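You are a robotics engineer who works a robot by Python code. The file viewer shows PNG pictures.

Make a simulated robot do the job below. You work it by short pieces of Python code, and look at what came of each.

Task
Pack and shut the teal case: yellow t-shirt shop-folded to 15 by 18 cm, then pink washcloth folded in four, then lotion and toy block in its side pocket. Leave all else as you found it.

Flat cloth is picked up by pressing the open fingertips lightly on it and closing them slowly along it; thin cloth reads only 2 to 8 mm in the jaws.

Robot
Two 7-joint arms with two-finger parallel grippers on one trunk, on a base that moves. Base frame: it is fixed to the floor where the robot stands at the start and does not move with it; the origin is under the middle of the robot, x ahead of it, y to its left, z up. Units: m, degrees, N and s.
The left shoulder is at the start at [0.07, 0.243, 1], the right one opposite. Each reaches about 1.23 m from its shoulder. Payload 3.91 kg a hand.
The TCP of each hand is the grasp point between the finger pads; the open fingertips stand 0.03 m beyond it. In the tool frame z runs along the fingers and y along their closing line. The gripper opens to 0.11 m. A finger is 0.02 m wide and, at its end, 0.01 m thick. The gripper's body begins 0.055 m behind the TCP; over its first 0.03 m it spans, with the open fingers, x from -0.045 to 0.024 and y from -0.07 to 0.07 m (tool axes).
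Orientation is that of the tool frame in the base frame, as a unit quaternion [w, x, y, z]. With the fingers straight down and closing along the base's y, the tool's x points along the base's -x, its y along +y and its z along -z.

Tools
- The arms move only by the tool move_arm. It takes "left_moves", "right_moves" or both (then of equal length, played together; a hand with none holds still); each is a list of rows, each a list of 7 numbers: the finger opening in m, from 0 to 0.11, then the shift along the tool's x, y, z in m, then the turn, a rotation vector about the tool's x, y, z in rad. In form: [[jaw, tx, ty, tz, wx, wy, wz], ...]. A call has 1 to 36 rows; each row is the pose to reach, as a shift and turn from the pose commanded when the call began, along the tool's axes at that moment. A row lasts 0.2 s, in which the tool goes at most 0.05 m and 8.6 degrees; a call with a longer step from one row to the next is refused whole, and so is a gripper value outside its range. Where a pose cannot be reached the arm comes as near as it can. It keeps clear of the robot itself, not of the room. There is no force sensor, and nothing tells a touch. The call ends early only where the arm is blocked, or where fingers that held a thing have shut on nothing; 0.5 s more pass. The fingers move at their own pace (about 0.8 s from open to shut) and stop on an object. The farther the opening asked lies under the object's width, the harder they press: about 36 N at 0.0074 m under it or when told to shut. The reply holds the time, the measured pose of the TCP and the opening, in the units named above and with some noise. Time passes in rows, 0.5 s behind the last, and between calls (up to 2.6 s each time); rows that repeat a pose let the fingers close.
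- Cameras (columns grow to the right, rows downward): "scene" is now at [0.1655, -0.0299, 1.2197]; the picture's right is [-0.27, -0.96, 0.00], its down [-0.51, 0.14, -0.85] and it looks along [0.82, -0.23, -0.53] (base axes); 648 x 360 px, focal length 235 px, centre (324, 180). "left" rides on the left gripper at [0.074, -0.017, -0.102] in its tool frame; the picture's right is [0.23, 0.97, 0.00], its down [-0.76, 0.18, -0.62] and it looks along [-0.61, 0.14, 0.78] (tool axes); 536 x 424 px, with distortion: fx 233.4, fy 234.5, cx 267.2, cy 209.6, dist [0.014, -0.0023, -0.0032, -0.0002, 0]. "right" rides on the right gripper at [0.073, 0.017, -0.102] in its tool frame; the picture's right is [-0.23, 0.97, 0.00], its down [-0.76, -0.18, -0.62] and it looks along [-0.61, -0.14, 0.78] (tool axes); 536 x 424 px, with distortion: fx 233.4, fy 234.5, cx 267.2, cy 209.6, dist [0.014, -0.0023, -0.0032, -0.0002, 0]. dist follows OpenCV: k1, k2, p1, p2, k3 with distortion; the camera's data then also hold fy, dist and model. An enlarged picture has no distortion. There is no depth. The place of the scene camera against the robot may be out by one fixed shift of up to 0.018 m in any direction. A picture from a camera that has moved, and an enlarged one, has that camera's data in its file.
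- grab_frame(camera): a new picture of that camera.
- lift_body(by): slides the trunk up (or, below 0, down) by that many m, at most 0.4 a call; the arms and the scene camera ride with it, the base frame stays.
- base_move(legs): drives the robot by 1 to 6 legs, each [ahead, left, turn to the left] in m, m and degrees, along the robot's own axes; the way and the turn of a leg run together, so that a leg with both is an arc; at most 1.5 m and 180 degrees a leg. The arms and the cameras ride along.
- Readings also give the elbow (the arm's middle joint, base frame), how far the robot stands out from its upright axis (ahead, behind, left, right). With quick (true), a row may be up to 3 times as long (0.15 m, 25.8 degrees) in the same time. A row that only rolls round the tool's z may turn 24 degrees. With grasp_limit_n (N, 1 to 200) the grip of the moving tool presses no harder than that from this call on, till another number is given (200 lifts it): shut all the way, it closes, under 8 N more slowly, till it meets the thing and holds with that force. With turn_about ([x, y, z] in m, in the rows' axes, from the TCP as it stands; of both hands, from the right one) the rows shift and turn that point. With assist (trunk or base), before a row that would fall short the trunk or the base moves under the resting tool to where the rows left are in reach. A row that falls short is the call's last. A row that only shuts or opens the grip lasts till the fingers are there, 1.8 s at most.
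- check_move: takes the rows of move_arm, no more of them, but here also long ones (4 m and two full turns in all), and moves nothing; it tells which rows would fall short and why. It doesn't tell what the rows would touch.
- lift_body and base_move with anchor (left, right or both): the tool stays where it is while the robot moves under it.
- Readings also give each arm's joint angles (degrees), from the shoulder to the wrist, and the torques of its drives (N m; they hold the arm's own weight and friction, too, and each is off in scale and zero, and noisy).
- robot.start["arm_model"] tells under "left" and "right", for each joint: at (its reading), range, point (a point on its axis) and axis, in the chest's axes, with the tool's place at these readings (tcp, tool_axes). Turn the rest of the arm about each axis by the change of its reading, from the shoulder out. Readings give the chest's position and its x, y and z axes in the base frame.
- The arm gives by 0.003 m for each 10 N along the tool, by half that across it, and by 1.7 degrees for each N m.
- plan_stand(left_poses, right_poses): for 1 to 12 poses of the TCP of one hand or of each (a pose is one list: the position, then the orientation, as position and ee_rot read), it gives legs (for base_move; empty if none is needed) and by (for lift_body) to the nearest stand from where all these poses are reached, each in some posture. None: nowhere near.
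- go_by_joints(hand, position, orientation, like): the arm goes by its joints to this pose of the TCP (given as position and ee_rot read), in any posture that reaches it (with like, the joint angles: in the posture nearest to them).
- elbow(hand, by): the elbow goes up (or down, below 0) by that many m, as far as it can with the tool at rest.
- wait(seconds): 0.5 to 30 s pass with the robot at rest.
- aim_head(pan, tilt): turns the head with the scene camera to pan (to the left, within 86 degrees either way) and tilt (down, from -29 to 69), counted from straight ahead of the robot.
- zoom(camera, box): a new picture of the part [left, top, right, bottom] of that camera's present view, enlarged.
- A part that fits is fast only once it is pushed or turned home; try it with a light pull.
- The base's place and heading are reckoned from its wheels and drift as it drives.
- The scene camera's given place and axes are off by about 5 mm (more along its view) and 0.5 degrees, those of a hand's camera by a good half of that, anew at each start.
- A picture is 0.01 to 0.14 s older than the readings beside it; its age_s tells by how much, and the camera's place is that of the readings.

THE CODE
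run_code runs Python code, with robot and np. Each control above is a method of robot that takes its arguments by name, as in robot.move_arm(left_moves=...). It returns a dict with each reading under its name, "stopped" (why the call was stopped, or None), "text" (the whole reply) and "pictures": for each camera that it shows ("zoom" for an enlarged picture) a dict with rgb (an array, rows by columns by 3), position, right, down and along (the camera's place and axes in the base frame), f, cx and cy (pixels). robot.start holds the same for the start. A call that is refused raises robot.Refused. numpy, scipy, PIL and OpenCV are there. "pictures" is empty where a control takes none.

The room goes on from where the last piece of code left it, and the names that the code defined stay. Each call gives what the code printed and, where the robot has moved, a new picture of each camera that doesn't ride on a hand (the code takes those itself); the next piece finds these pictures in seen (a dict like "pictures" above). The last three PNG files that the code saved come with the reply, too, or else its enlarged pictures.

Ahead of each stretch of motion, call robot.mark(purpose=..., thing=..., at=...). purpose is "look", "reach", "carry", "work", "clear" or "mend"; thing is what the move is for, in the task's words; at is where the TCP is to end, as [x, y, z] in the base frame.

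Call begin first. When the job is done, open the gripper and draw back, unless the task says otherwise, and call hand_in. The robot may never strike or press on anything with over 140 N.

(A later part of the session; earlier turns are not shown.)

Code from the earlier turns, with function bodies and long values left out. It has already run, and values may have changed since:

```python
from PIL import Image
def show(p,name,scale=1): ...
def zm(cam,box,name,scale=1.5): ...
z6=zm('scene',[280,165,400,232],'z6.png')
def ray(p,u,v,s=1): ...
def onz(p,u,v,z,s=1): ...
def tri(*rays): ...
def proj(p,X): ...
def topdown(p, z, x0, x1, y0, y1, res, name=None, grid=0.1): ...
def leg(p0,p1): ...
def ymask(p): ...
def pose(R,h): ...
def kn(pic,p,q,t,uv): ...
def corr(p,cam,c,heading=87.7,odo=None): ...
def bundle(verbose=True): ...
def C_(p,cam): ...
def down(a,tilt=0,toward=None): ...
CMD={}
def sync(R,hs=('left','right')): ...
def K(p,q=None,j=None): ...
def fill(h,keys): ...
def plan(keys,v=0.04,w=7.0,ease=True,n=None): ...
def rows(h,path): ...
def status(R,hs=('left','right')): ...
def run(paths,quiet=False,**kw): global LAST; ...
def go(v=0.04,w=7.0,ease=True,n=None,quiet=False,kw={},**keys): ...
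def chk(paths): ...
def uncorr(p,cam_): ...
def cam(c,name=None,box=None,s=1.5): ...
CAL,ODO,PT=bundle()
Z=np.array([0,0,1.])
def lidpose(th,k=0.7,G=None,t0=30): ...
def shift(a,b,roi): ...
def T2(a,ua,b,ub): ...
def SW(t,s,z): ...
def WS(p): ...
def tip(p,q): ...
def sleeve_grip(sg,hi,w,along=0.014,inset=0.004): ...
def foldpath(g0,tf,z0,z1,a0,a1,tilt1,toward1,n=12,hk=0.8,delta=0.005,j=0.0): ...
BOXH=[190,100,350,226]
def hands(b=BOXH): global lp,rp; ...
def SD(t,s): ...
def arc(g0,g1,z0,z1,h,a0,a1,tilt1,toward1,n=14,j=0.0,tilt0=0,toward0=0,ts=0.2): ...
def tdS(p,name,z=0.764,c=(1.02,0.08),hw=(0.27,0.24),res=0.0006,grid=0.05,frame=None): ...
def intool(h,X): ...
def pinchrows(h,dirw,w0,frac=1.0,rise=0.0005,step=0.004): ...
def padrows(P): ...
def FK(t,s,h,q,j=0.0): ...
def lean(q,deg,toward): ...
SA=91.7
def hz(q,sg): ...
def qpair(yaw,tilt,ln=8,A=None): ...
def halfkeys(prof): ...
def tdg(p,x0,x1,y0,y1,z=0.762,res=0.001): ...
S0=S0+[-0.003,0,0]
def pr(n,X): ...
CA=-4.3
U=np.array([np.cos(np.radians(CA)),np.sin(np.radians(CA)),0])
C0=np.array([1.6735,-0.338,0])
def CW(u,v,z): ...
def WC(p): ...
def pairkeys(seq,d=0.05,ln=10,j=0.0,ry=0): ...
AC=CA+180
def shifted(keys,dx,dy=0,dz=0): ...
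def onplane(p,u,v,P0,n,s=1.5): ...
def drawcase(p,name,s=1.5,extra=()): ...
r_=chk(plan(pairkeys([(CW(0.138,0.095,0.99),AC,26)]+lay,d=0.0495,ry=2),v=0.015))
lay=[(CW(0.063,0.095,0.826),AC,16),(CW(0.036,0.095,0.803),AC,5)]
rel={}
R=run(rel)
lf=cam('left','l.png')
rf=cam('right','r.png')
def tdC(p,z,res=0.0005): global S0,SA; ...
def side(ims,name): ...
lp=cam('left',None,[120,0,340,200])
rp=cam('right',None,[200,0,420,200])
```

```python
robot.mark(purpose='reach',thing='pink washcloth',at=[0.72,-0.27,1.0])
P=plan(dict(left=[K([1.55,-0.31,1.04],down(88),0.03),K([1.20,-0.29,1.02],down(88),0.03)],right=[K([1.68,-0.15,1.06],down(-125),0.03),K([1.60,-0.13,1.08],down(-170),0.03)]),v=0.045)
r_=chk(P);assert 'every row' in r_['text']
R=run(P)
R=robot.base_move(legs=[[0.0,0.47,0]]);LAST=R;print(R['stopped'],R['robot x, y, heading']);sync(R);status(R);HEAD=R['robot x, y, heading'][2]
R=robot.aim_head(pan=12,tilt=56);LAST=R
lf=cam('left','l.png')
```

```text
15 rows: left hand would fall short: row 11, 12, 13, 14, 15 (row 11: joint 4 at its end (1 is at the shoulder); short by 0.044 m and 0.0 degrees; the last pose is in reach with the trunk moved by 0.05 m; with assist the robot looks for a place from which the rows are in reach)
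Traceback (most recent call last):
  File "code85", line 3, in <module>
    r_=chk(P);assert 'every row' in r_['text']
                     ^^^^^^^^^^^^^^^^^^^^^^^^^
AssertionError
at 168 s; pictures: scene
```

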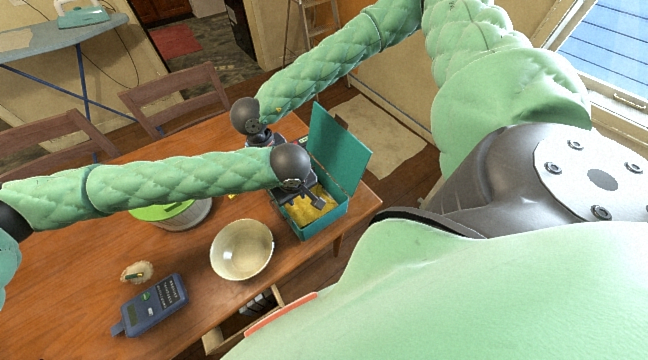

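```python
P=plan(dict(left=[K([1.55,-0.27,1.02],down(88),0.03),K([1.21,-0.20,1.0],down(88),0.03)],right=[K([1.68,-0.15,1.05],down(-80),0.03),K([1.62,-0.10,1.08],down(-50),0.03)]),v=0.045)
r_=chk(P);assert 'every row' in r_['text']
R=run(P)
R=robot.base_move(legs=[[-0.04,0.47,0]]);LAST=R;print(R['stopped'],R['robot x, y, heading']);sync(R);status(R);HEAD=R['robot x, y, heading'][2]
R=robot.aim_head(pan=10,tilt=52);LAST=R
lf=cam('left','l.png')
```

```text
13 rows: every row is in reach
left [ 1.2088 -0.2016  0.9995] err [-1.2 -1.6 -0.5] ang 0.24 jaw 0.0289 J [76.9, 67.6, -100.2, 135.6, 70.0, -78.0, 70.7] T [20.75, 1.31, 8.82, 2.65, 0.04, -0.44, 0.55] elb [0.755, -0.389, 1.308]
right [ 1.6185 -0.1007  1.0803] err [-1.5 -0.7  0.3] ang 0.25 jaw 0.0292 J [98.5, 43.1, -111.2, 123.0, -93.6, 73.9, 37.0] T [36.41, -4.75, 16.67, 6.11, -0.22, 0.4, 0.31] elb [2.077, -0.255, 1.417]
None [0.9981, -0.7391, 87.6]
left [ 0.7415 -0.2193  0.9995] err [0. 0. 0.] ang 0.0 jaw 0.0289 J [76.9, 67.4, -100.1, 135.7, 70.0, -78.1, 70.9] T [19.86, 1.49, 8.27, 1.77, -0.05, -0.32, 0.51] elb [0.2859, -0.403, 1.308]
right [ 1.1521 -0.1207  1.0802] err [0. 0. 0.] ang 0.0 jaw 0.0292 J [98.5, 43.4, -111.1, 123.0, -93.4, 73.8, 36.7] T [36.71, -5.0, 16.89, 5.98, -0.17, 0.38, 0.23] elb [1.6091, -0.28, 1.417]
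at 177 s; pictures: scene, l.png
```

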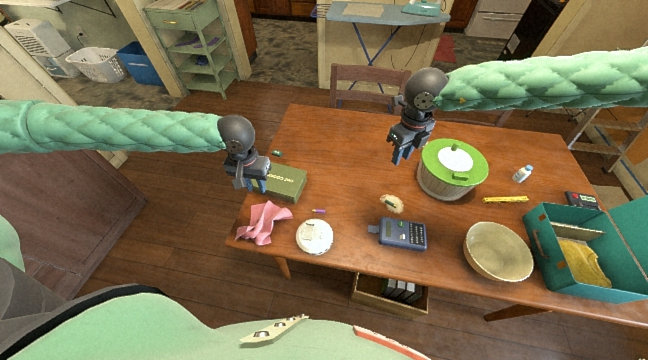

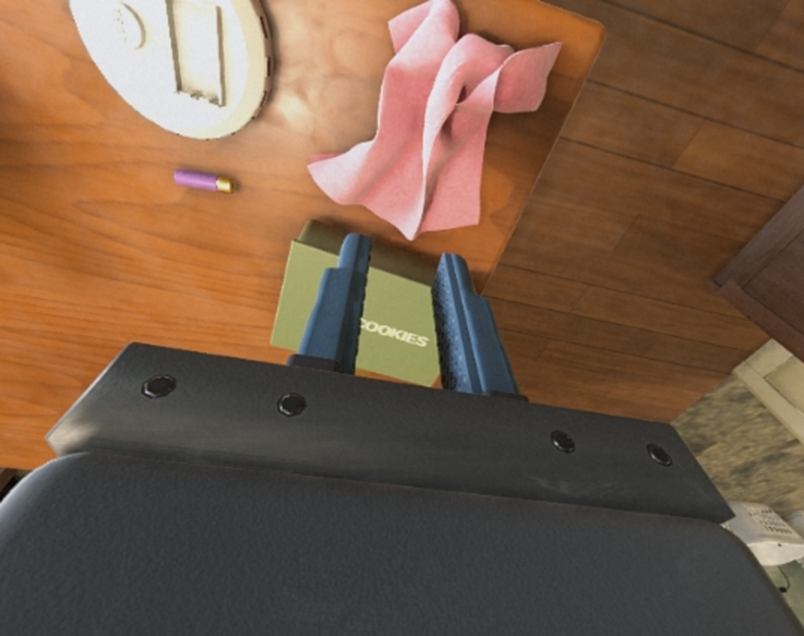

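```python
w1=cam('left','lz.png',[185,0,395,166],1.8)
w2=cam('scene','s.png',[222,192,312,252],1.5)
```

```text
at 177 s; pictures: lz.png, s.png
```

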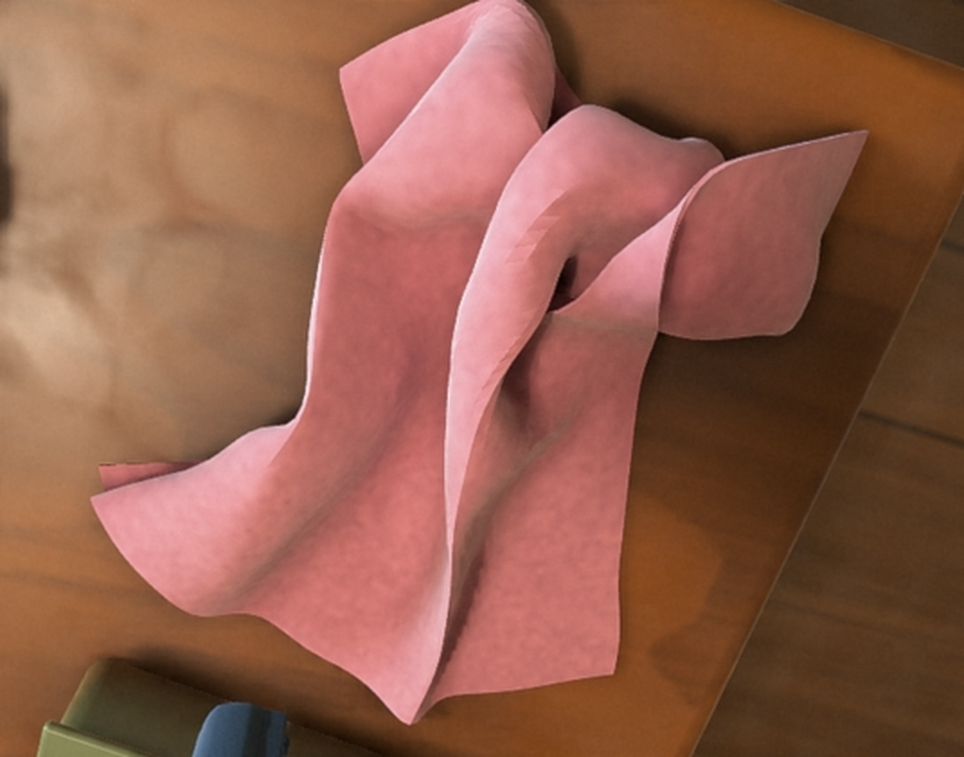

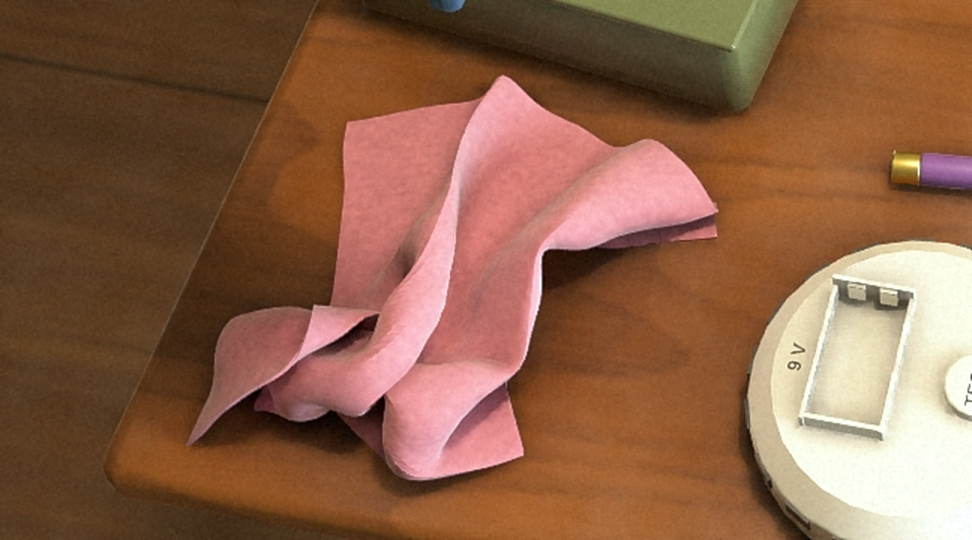

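```python
WP={}
for n,a,b in (('A',(614,674),(346,122)),('B',(868,131),(188,445)),('C',(340,68),(523,455)),('D',(99,465),(717,237)),('Dfold',(92,497),(717,208)),('ridge',(411,723),(502,76)),('bump',(200,614),(650,140)),('arch1',(660,315),(313,305)),('arch2',(548,314),(379,313)),('Bside',(790,334),(228,320)),('Barch',(700,182),(292,366))):
    X,e=T2(w1,a,w2,b);WP[n]=X;print(n,X,e,'flat:',onz(w1,*a,0.762,1.8))
Z6=corr(z6,'scene',CAL,0,ODO)
for n,a,b in (('A',(614,674),(360,493)),('B',(868,131),(772,450)),('ridge',(411,723),(243,367))):print(n,tri(ray(w1,*a,1.8),ray(Z6,*b,1.5)))
```

```text
A [ 0.6504 -0.1636  0.7617] [0.0021, 0.0021] flat: [ 0.6522 -0.1624  0.762 ]
B [ 0.631  -0.3117  0.7539] [0.0016, 0.0016] flat: [ 0.6355 -0.3109  0.762 ]
C [ 0.765  -0.3     0.7594] [0.002, 0.002] flat: [ 0.7665 -0.2987  0.762 ]
D [ 0.8205 -0.1981  0.7624] [0.0016, 0.0016] flat: [ 0.8214 -0.1965  0.762 ]
Dfold [ 0.8202 -0.1919  0.775 ] [0.0009, 0.0009] flat: [ 0.8232 -0.187   0.762 ]
ridge [ 0.716  -0.1419  0.7785] [0.0014, 0.0014] flat: [ 0.7145 -0.1326  0.762 ]
bump [ 0.7863 -0.1652  0.7785] [0.0013, 0.0013] flat: [ 0.7885 -0.1572  0.762 ]
arch1 [ 0.6809 -0.2678  0.8026] [0.0017, 0.0017] flat: [ 0.6726 -0.2635  0.762 ]
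arch2 [ 0.7049 -0.2631  0.794 ] [0.003, 0.003] flat: [ 0.7025 -0.2581  0.762 ]
Bside [ 0.6392 -0.2675  0.777 ] [0.0021, 0.0021] flat: [ 0.6361 -0.2657  0.762 ]
Barch [ 0.6814 -0.294   0.8038] [0.0015, 0.0015] flat: [ 0.6727 -0.2934  0.762 ]
A (array([ 0.653 , -0.1642,  0.7654]), [0.0005, 0.0005])
B (array([ 0.6351, -0.3123,  0.7631]), [0.0016, 0.0016])
ridge (array([ 0.7165, -0.1389,  0.7765]), [0.0006, 0.0006])
at 177 s; pictures: none, as the robot has not moved
```

```python
A_=onz(w1,614,674,0.762,1.8);B_=np.array([0.6353,-0.3113,0.762])
eA=onz(w1,620,570,0.762,1.8)-A_;eA/=np.linalg.norm(eA);fA=onz(w1,480,693,0.762,1.8)-A_;fA/=np.linalg.norm(fA)
eB=(WP['Barch']-B_)*[1,1,0];eB/=np.linalg.norm(eB)
print(A_,np.degrees(np.arctan2(eA[1],eA[0])),np.degrees(np.arctan2(fA[1],fA[0])),np.degrees(np.arctan2(eB[1],eB[0])),'table corner',onz(lf,605,30,0.76,1.5),onz(lf,540,2,0.76,1.5),'box',onz(lf,312,220,0.762,1.5),onz(lf,470,268,0.762,1.5))
def H2(a): return np.array([np.cos(np.radians(a)),np.sin(np.radians(a)),0])
aA=np.degrees(np.arctan2(eA[1],eA[0]));aB=12
gA=A_+H2(aA)*0.013+H2(aA+90)*0.017;gB=B_+H2(aB)*0.013+H2(aB+90)*0.013
qA=down(aA);qB=lean(down(aB-180+10),6,90)
def TK(p,z,q,j=None): return K(tip([p[0],p[1],z],q),q,j)
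pre=dict(left=[TK([0.70,-0.18],0.93,down(0),0.03),TK(gA,0.86,qA),TK(gA,0.815,qA)],right=[TK([0.90,-0.28],0.98,down(-110),0.026),TK(gB+[0.01,-0.01,0],0.88,qB),TK(gB,0.825,qB)])
post=dict(left=[TK(gA,0.76,qA),TK(gA+[0.02,0.02,0],0.95,down(aA+10)),TK([0.78,-0.02],1.11,down(-45)),TK([0.95,0.14],1.05,down(0))],right=[TK(gB,0.76,qB),TK(gB+[0.07,-0.02,0],0.95,down(-100)),TK([0.92,-0.16],1.11,down(-45)),TK([1.16,0.14],1.05,down(0))])
r_=chk(plan({h:pre[h]+post[h] for h in pre}))
```

```text
[ 0.6522 -0.1624  0.762 ] -74.77350197571079 19.44342788131225 20.58404112604418 table corner [ 0.6069 -0.323   0.76  ] [ 0.6611 -0.3288  0.76  ] box [ 0.8178 -0.1349  0.762 ] [ 0.6443 -0.1116  0.762 ]
54 rows: every row is in reach
at 177 s; pictures: scene
```

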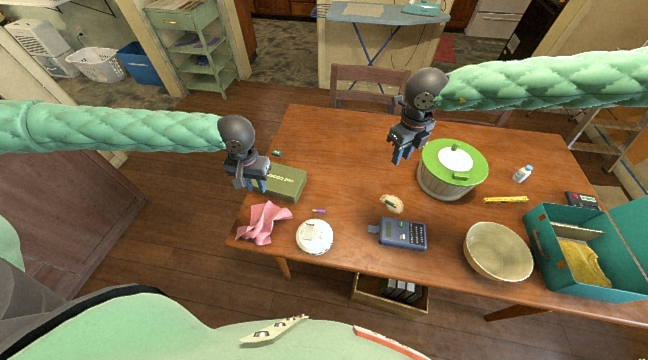

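```python
robot.mark(purpose='reach',thing='pink washcloth',at=[float(gA[0]),float(gA[1]),0.79])
R=run(plan(pre,v=[.045,.04,.025],w=8))
hands([150,60,390,250])
```

```text
left [ 0.6699 -0.1703  0.8449] err [-2.1  0.2 -0.1] ang 0.21 jaw 0.0289 J [76.7, 64.9, -115.4, 119.9, 63.4, -61.6, -98.8] T [23.11, 1.16, 8.85, 2.6, 0.11, -0.36, 0.45] elb [0.297, -0.388, 1.294]
right [ 0.6433 -0.2983  0.8545] err [-2.   0.7 -0.3] ang 0.33 jaw 0.0262 J [55.2, -9.2, -98.2, 94.1, -130.5, 92.1, 170.9] T [30.02, -17.4, 15.66, 14.47, -0.34, 0.44, 0.26] elb [1.141, -0.243, 1.063]
at 183 s; pictures: scene, lz.png, rz.png
```

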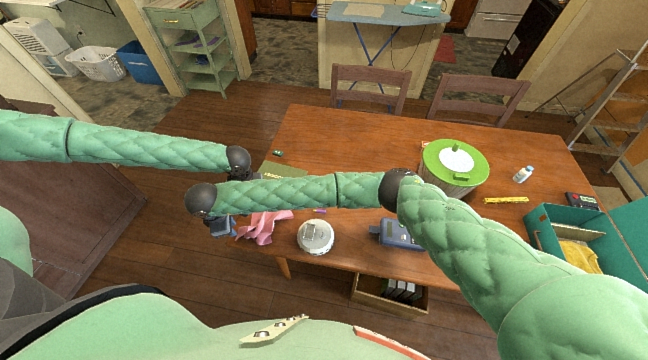

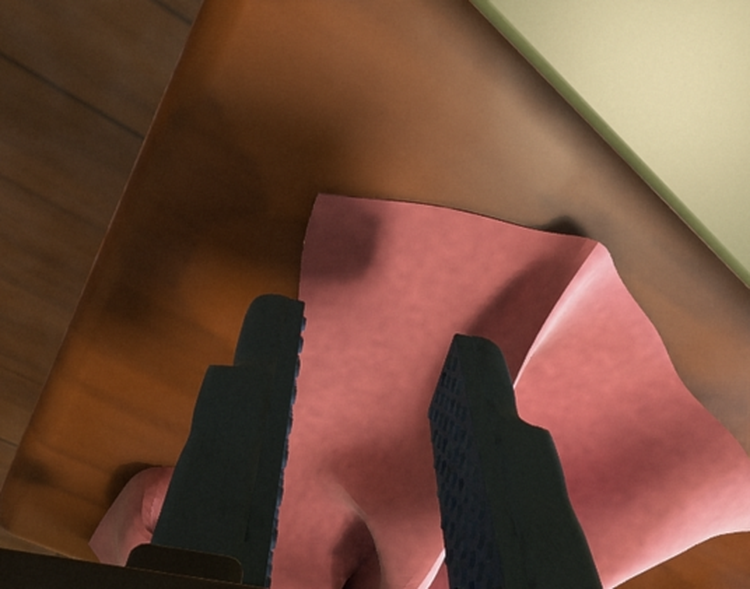

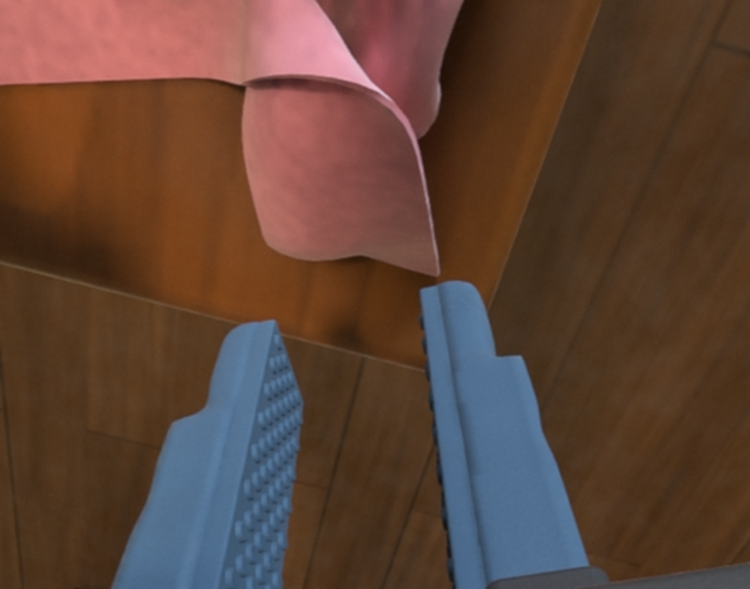

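```python
for n,a,b in (('A',(614,674),(318,193)),):print(n,T2(w1,a,lp,b),onz(lp,*b,0.762,1.4),onz(lp,300,290,0.762,1.4))
for n,a,b in (('B',(868,131),(439,275)),('Bside',(790,334),(268,247)),('Barch',(700,182),(400,108))):print(n,T2(w1,a,rp,b),onz(rp,*b,0.762,1.4))
print('table edge',onz(rp,490,310,0.76,1.4),onz(rp,600,0,0.76,1.4))
```

```text
A (array([ 0.6512, -0.162 ,  0.7604]), [0.0005, 0.0005]) [ 0.6507 -0.1617  0.762 ] [ 0.6577 -0.1871  0.762 ]
B (array([ 0.6423, -0.3106,  0.7805]), [0.0008, 0.0008]) [ 0.6348 -0.3127  0.762 ]
Bside (array([ 0.6386, -0.2673,  0.7721]), [0.0012, 0.0012]) [ 0.6332 -0.2662  0.762 ]
Barch (array([ 0.6716, -0.2939,  0.7557]), [0.0007, 0.0007]) [ 0.6733 -0.2946  0.762 ]
table edge [ 0.6269 -0.3289  0.76  ] [ 0.7017 -0.3328  0.76  ]
at 183 s; pictures: none, as the robot has not moved
```

```python
sync(LAST)
A_=np.array([0.6507,-0.1617,0]);B_=np.array([0.635,-0.312,0]);aA=-74.6
gA=A_+H2(aA)*0.014+H2(aA+90)*0.0175;gB=B_+H2(22)*0.013+H2(112)*0.0145
qA=down(aA);qB=down(-152)
P=plan(dict(left=[TK(gA,0.785,qA),TK(gA,0.767,qA),TK(gA,0.7578,qA)],right=[TK(gB,0.795,qB),TK(gB,0.767,qB),TK(gB,0.7578,qB)]),v=[0.018,0.012,0.005])
r_=chk(P);assert 'every row' in r_['text']
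T0={h:np.array(LAST[h+'_joint torques']) for h in ('left','right')}
R=run(P)
for h in T0:print(h,np.array(R[h+'_joint torques'])-T0[h])
hands()
```

```text
8 rows: every row is in reach
left [ 0.6713 -0.1704  0.7915] err [0.  0.2 3.7] ang 0.33 jaw 0.0289 J [73.3, 62.0, -117.0, 115.6, 60.2, -57.4, -97.4] T [19.78, 0.76, 5.0, 1.54, 0.15, 0.31, 0.52] elb [0.311, -0.371, 1.271]
right [ 0.6406 -0.2937  0.7916] err [-1.  -0.   3.8] ang 0.47 jaw 0.0262 J [52.4, -9.2, -99.5, 87.2, -127.8, 86.0, 160.5] T [26.83, -16.34, 11.41, 12.26, -0.02, 0.17, 0.19] elb [1.141, -0.259, 1.041]
left [-3.33 -0.4  -3.85 -1.06  0.04  0.67  0.07]
right [-3.19  1.06 -4.25 -2.21  0.32 -0.27 -0.07]
at 185 s; pictures: scene, lz.png, rz.png
```

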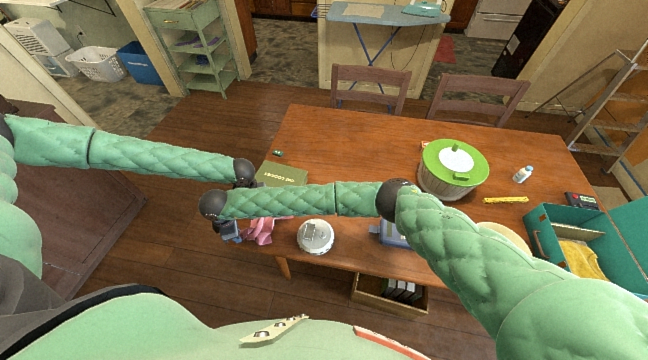

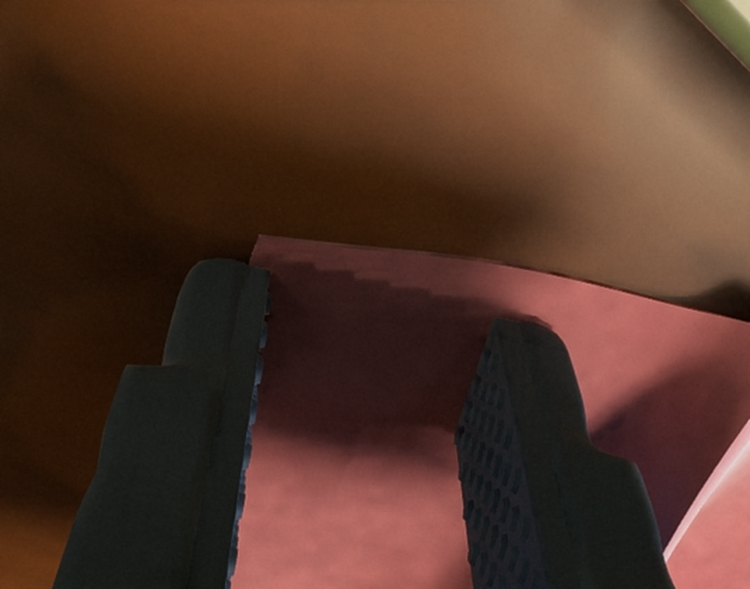

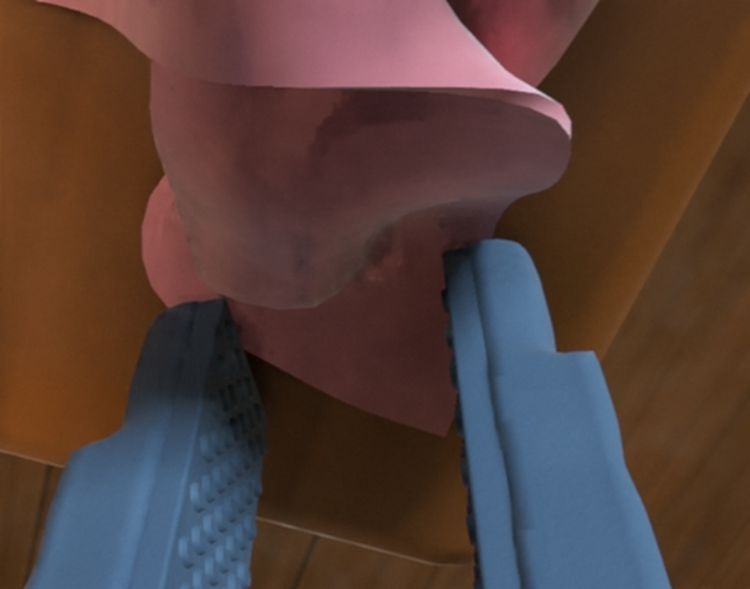

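```python
R=run(padrows(dict(left=pinchrows('left',H2(aA+90),0.029,step=0.0042),right=pinchrows('right',H2(118)*0.8+H2(28)*0.3,0.026,step=0.0035))),grasp_limit_n=25)
hands()
```

```text
left [ 0.6835 -0.1667  0.7915] err [0.2 0.5 3.3] ang 0.37 jaw 0.0105 J [73.2, 60.7, -116.6, 115.4, 60.4, -58.2, -96.7] T [20.74, 0.4, 5.09, 1.69, 0.02, 0.4, 0.48] elb [0.318, -0.361, 1.267]
right [ 0.6388 -0.2855  0.7917] err [-1.6 -1.1  3.5] ang 0.34 jaw 0.0024 J [52.6, -9.4, -99.2, 86.3, -127.4, 85.8, 159.6] T [28.11, -14.54, 12.05, 11.56, -0.63, 0.31, 0.21] elb [1.14, -0.258, 1.043]
at 186 s; pictures: scene, lz.png, rz.png
```

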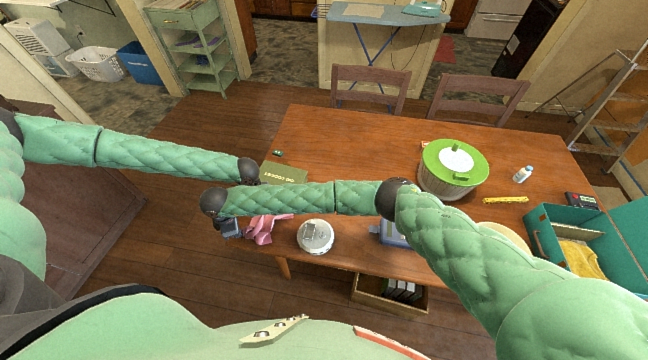

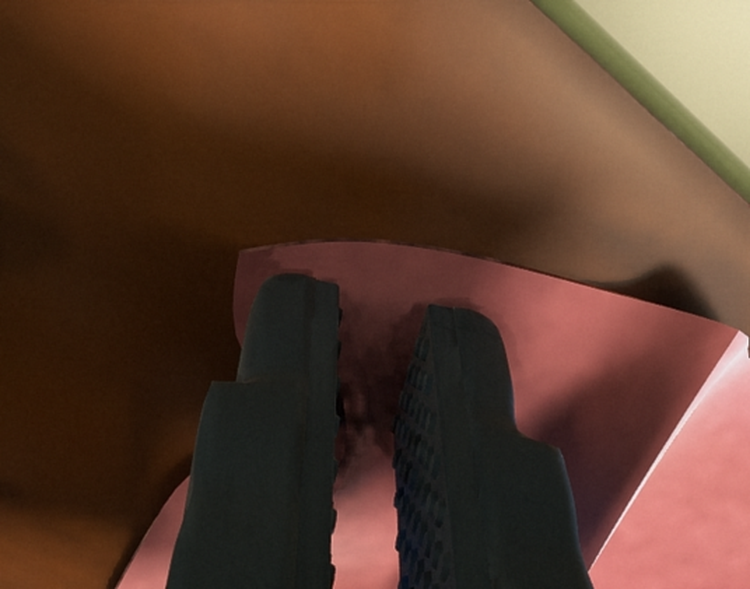

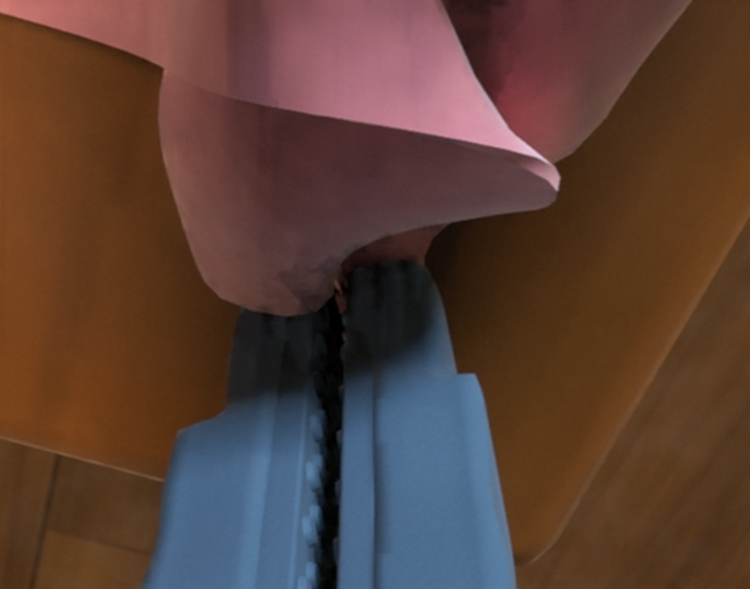

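```python
G=robot.grab_frame(camera='left');print(G['text'][:700])
lp=cam('left','lz.png',[220,130,320,209],1.4)
```

```text
taken
at 186 s; pictures: lz.png
```

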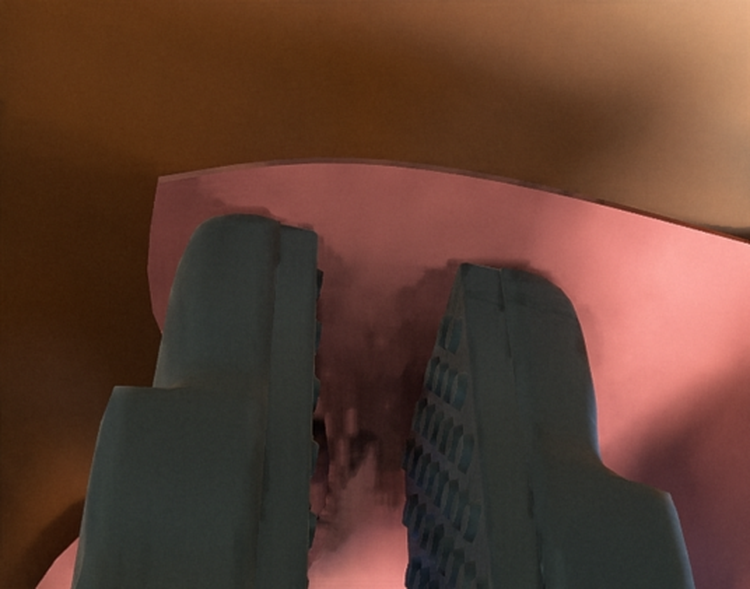

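```python
p,q,_=CMD['left']
R=run(dict(left=[(p+Z*0.001,q,0.0),(p+Z*0.001,q,0.0)]),grasp_limit_n=200)
lp=cam('left','lz.png',BOXH,1.4)
```

```text
left [ 0.6839 -0.1669  0.7915] err [0.6 0.3 2.3] ang 0.41 jaw 0.0084 J [73.2, 60.7, -116.6, 115.5, 60.2, -58.2, -96.5] T [20.49, 2.29, 5.1, 2.64, 0.11, -0.02, 0.58] elb [0.318, -0.361, 1.267]
at 187 s; pictures: scene, lz.png
```

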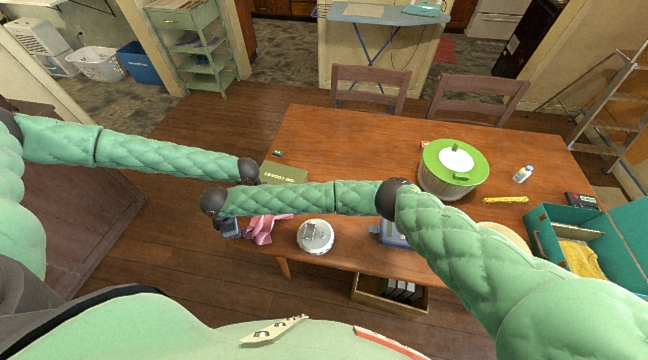

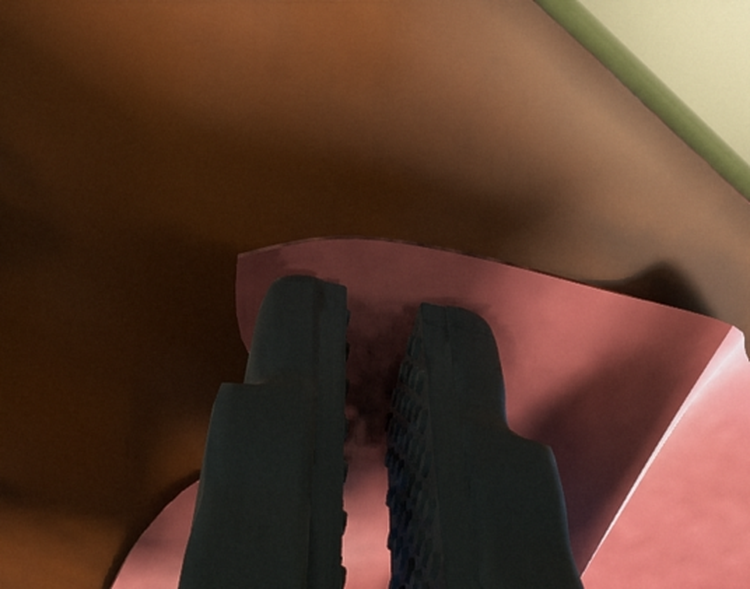

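```python
robot.mark(purpose='mend',thing='pink washcloth',at=[float(gA[0]),float(gA[1]),0.79])
p,q,_=CMD['left'];W=0.042
g=A_+H2(aA)*0.015+H2(aA+90)*(0.003+W/2)
R=run(dict(left=[(p+Z*0.002,q,0.014),(p+Z*0.008-H2(aA+90)*0.003,q,0.022),(np.r_[g[:2],0.802],q,W),(np.r_[g[:2],0.802],q,W)]),grasp_limit_n=25)
lp=cam('left','lz.png',BOXH,1.4)
```

```text
left [ 0.6784 -0.1701  0.8023] err [ 0.6 -0.3  0.3] ang 0.25 jaw 0.0421 J [73.8, 62.0, -116.4, 116.7, 60.6, -58.7, -97.1] T [24.26, 1.75, 7.87, 2.34, 0.06, -0.44, 0.56] elb [0.311, -0.37, 1.273]
at 188 s; pictures: scene, lz.png
```

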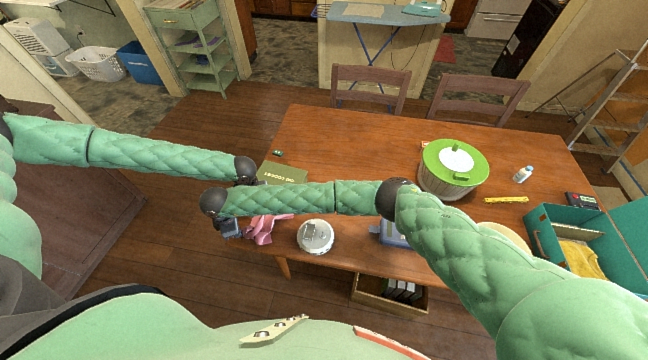

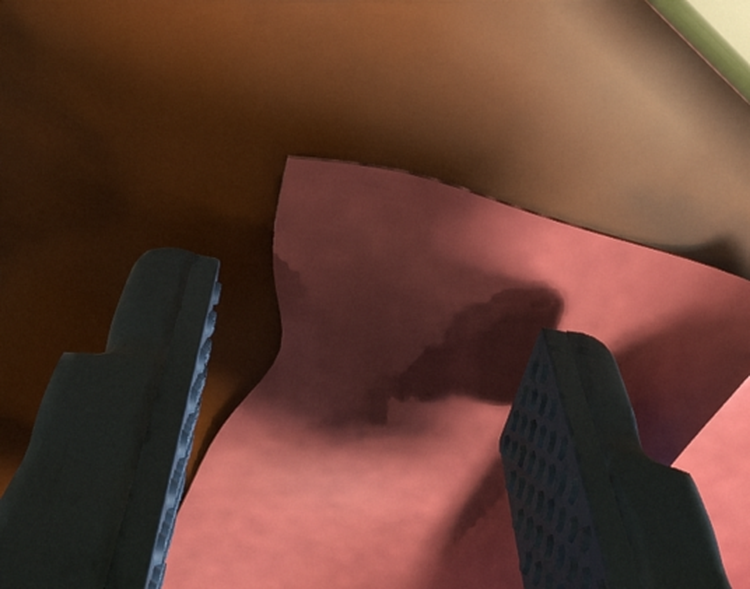

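```python
pts=[onz(lp,*uv,0.762,1.4) for uv in ((288,155),(274,270),(281,345),(560,222))]
for x in pts:print(x,intool('left',x))
A2=pts[0]*[1,1,0];W=0.042
yoff=intool('left',pts[1])[1]
g=np.array(CMD['left'][0])+H2(aA+90)*(yoff+0.005+W/2)+H2(aA)*(0.015-intool('left',pts[0])[0])
print(g)
T0=np.array(LAST['left_joint torques'])
R=go(left=[K([*g[:2],0.798]),K([*g[:2],0.7895])],v=0.006);print(np.array(R['left_joint torques'])-T0)
l0=cam('left','l0.png',BOXH,1.4)
R=run(dict(left=pinchrows('left',H2(aA+90),W,frac=0.7,step=0.0033,rise=0.0)))
lp=cam('left','lz.png',BOXH,1.4)
```

```text
[ 0.6574 -0.1533  0.762 ] [ 0.0216 -0.0159]
[ 0.6628 -0.1688  0.762 ] [ 0.0053 -0.0148]
[ 0.6687 -0.179   0.762 ] [-0.0061 -0.0117]
[ 0.6937 -0.1442  0.762 ] [0.0209 0.0215]
[ 0.6869 -0.1604  0.802 ]
left [ 0.6872 -0.1608  0.7917] err [ 0.3 -0.4  2.2] ang 0.2 jaw 0.0421 J [73.0, 60.2, -116.0, 114.9, 60.8, -58.3, -96.8] T [23.52, 2.88, 7.35, 2.3, -0.05, -0.25, 0.5] elb [0.321, -0.358, 1.266]
[-0.74  1.13 -0.52 -0.04 -0.11  0.19 -0.06]
left [ 0.7    -0.1563  0.7916] err [0.3 0.6 2.1] ang 0.31 jaw 0.0027 J [73.5, 58.6, -116.5, 114.5, 61.2, -58.3, -96.0] T [22.5, 0.55, 6.4, 1.67, -0.19, 0.19, 0.59] elb [0.329, -0.346, 1.265]
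at 192 s; pictures: scene, l0.png, lz.png
```

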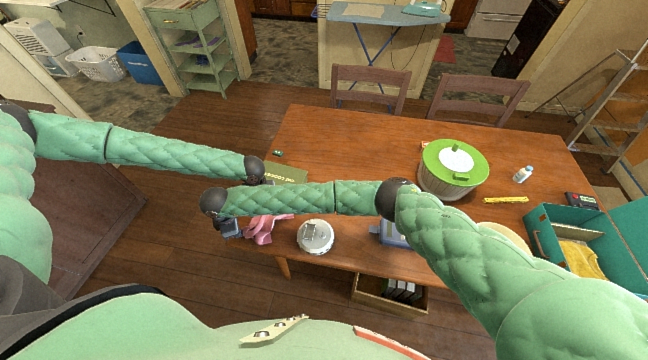

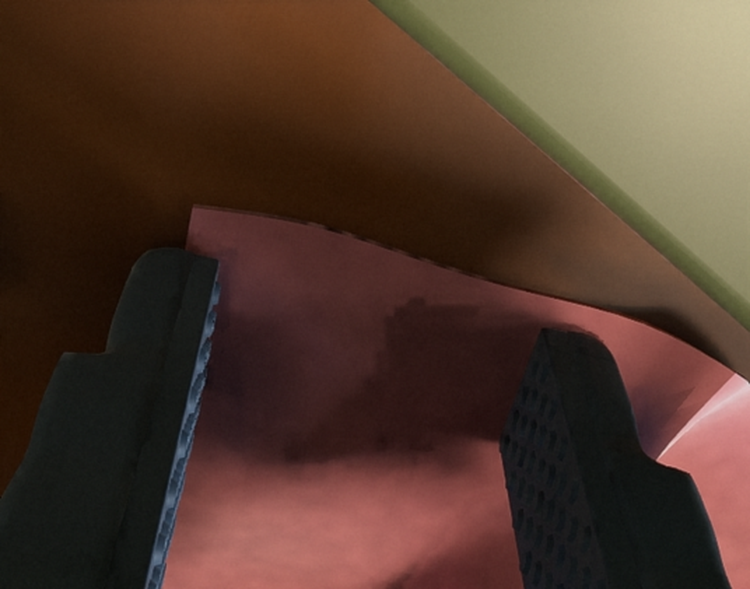

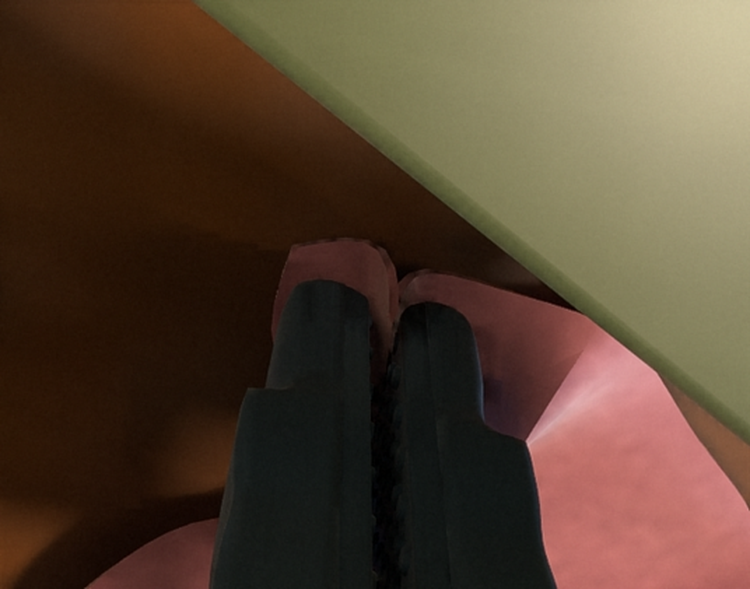

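```python
robot.mark(purpose='carry',thing='pink washcloth',at=[1.14,0.06,1.09])
pl_=CMD['left'][0];pr_=CMD['right'][0]
P=plan(dict(left=[TK(pl_+[0.003,-0.01,0],0.84,down(-72)),TK([0.715,-0.15],0.98,down(-62)),TK([0.77,-0.06],1.10,down(-40)),TK([0.88,0.03],1.10,down(-15)),TK([0.96,0.06],1.06,down(0))],
 right=[TK(pr_+[0.015,-0.003,0],0.85,down(-135)),TK([0.72,-0.30],0.98,down(-100)),TK([0.88,-0.185],1.10,down(-55)),TK([1.045,-0.02],1.10,down(-20)),TK([1.14,0.06],1.06,down(0))]),v=[.02,.035,.035,.035,.03],w=7)
r_=chk(P);assert 'every row' in r_['text']
R=run(P)
sw=cam('scene','s.png',[290,40,450,200]);lf=cam('left','l.png');rf=cam('right','r.png')
```

```text
29 rows: every row is in reach
left [0.9598 0.0585 1.0912] err [-0.2 -1.5  1.2] ang 0.56 jaw 0.0027 J [91.4, 33.4, -100.3, 99.2, 88.6, -79.7, -21.7] T [41.21, -4.75, 13.38, -5.06, 0.09, -0.33, 0.53] elb [0.515, -0.174, 1.374]
right [1.1407 0.0573 1.0897] err [ 0.7 -2.7 -0.3] ang 0.34 jaw 0.0024 J [82.6, 36.3, -88.7, 99.0, -97.0, 87.3, -29.7] T [43.97, -0.88, 19.12, 6.85, -0.31, 0.36, 0.23] elb [1.555, -0.238, 1.312]
at 200 s; pictures: scene, s.png, l.png, r.png
```

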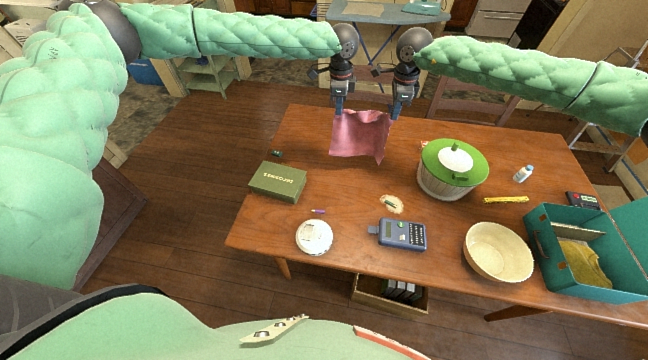

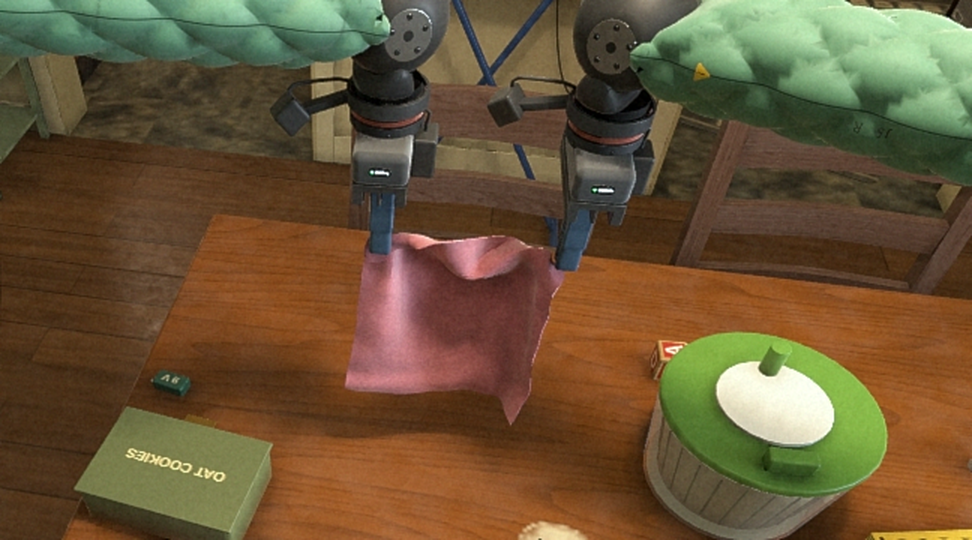

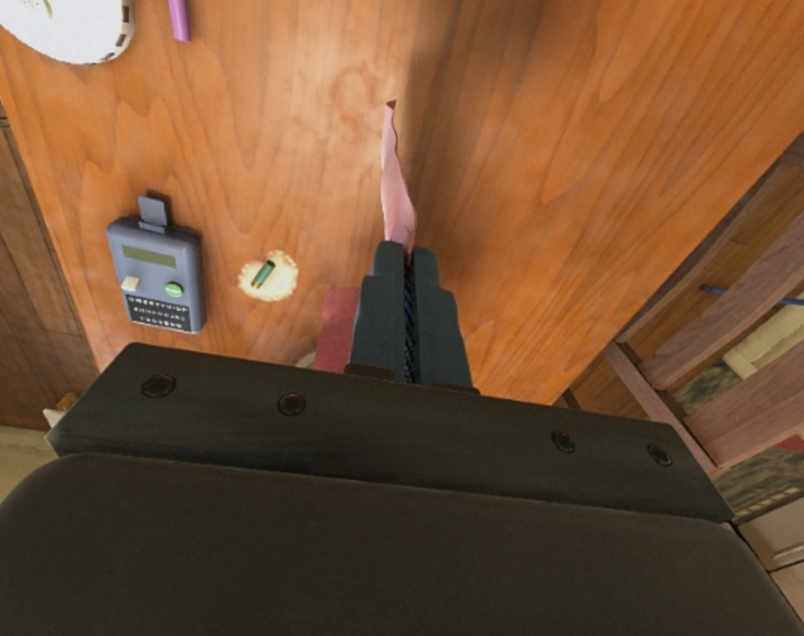

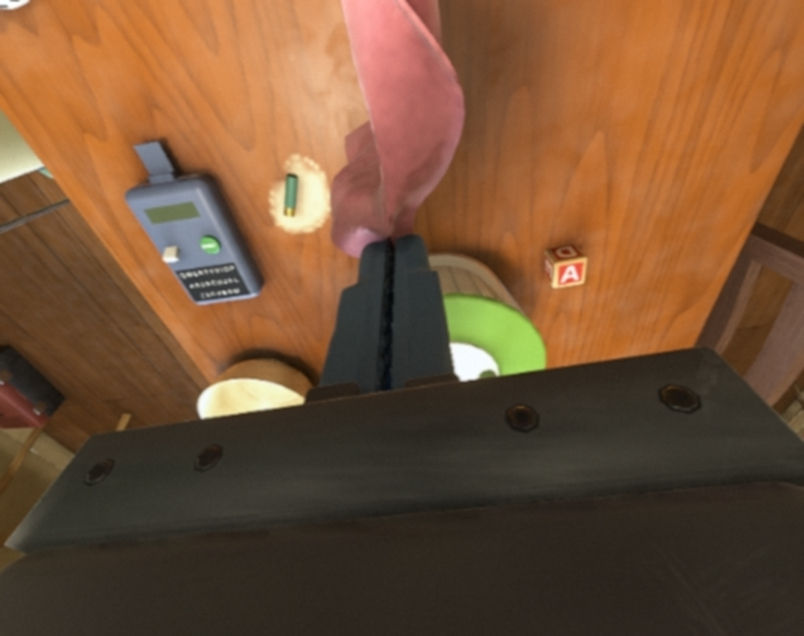

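```python
D_,e=T2(sw,(345,386),lf,(391,101));print(D_,e,'left edge below tip',1.06-D_[2])
C2_,e=T2(sw,(512,425),rf,(345,137));print(C2_,e)
sw2=cam('scene','s.png',[320,95,410,165])
rp=cam('right','rz.png',[190,60,350,190],1.6)
```

```text
[0.9272 0.0439 0.8697] [0.0014, 0.0014] left edge below tip 0.19030245148542968
[1.1243 0.0142 0.8623] [0.0031, 0.0031]
at 201 s; pictures: s.png, rz.png
```

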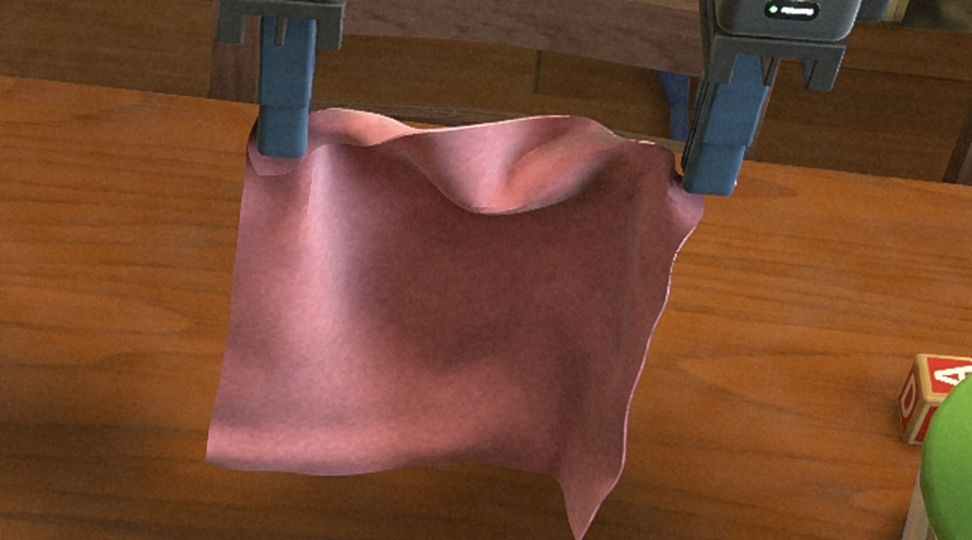

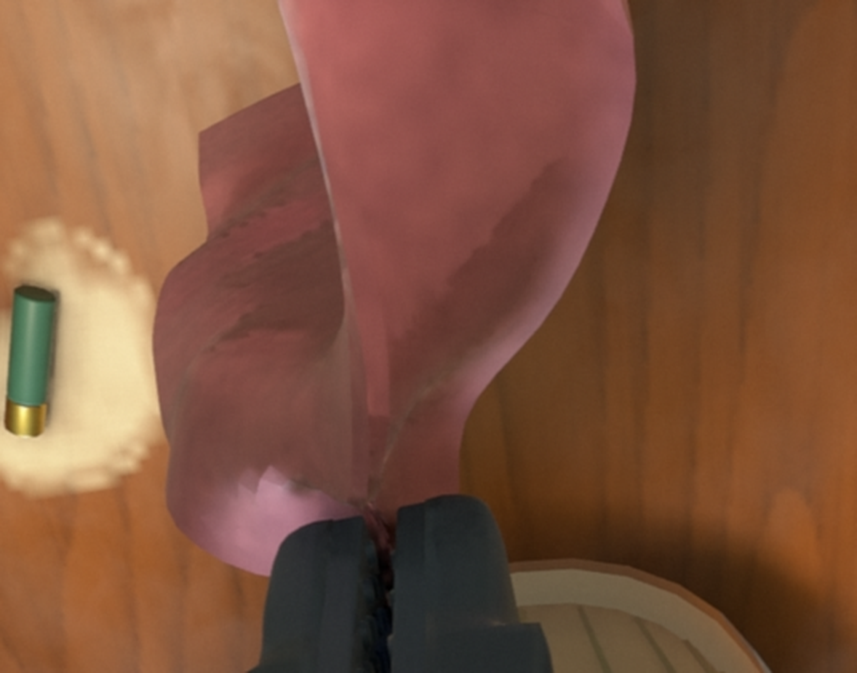

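```python
sync(LAST)
TA=-3.0;TX=H2(TA);TY=H2(TA+90);WO=np.array([1.025,-0.055,0])   # cloth frame: t along TX, s along TY
S0=WO;SA=TA+90
q0=down(TA)
def WK(sl,hl,sr,hr,tilt=0,d=0.104,tl=None,tr=None):
    q=lean(q0,tilt,SA+180) if tilt>=0 else lean(q0,-tilt,SA)
    return FK(-d if tl is None else tl,sl,hl,q),FK(d if tr is None else tr,sr,hr,q)
def wgo(seq,**k):
    P=plan(dict(left=[s[0] for s in seq],right=[s[1] for s in seq]),**k);r_=robot.check_move(**{h+'_moves':rows(h,p[:36]) for h,p in P.items()});assert 'every row' in r_['text'],r_['text']
    return run(P)
R=wgo([WK(0.05,0.25,0.05,0.265,0,0.099),WK(0.005,0.215,0.005,0.237,0,0.104)],v=0.02)
sw=cam('scene','s.png',[300,80,420,200]);lf=cam('left','l.png');rf=cam('right','r.png')
```

```text
left [ 0.9212 -0.0448  1.0063] err [-0.2 -0.2  0.8] ang 0.52 jaw 0.0027 J [87.2, 39.7, -105.2, 112.0, 81.3, -75.2, -16.5] T [36.65, -3.32, 12.07, -2.24, -0.03, -0.6, 0.51] elb [0.462, -0.206, 1.337]
right [ 1.1294 -0.0557  1.0269] err [ 0.3 -0.3 -0.6] ang 0.41 jaw 0.0024 J [77.6, 40.4, -91.2, 112.8, -102.6, 85.0, -16.7] T [38.3, 1.5, 18.19, 8.77, -0.32, 0.53, 0.21] elb [1.586, -0.268, 1.274]
at 205 s; pictures: scene, s.png, l.png, r.png
```

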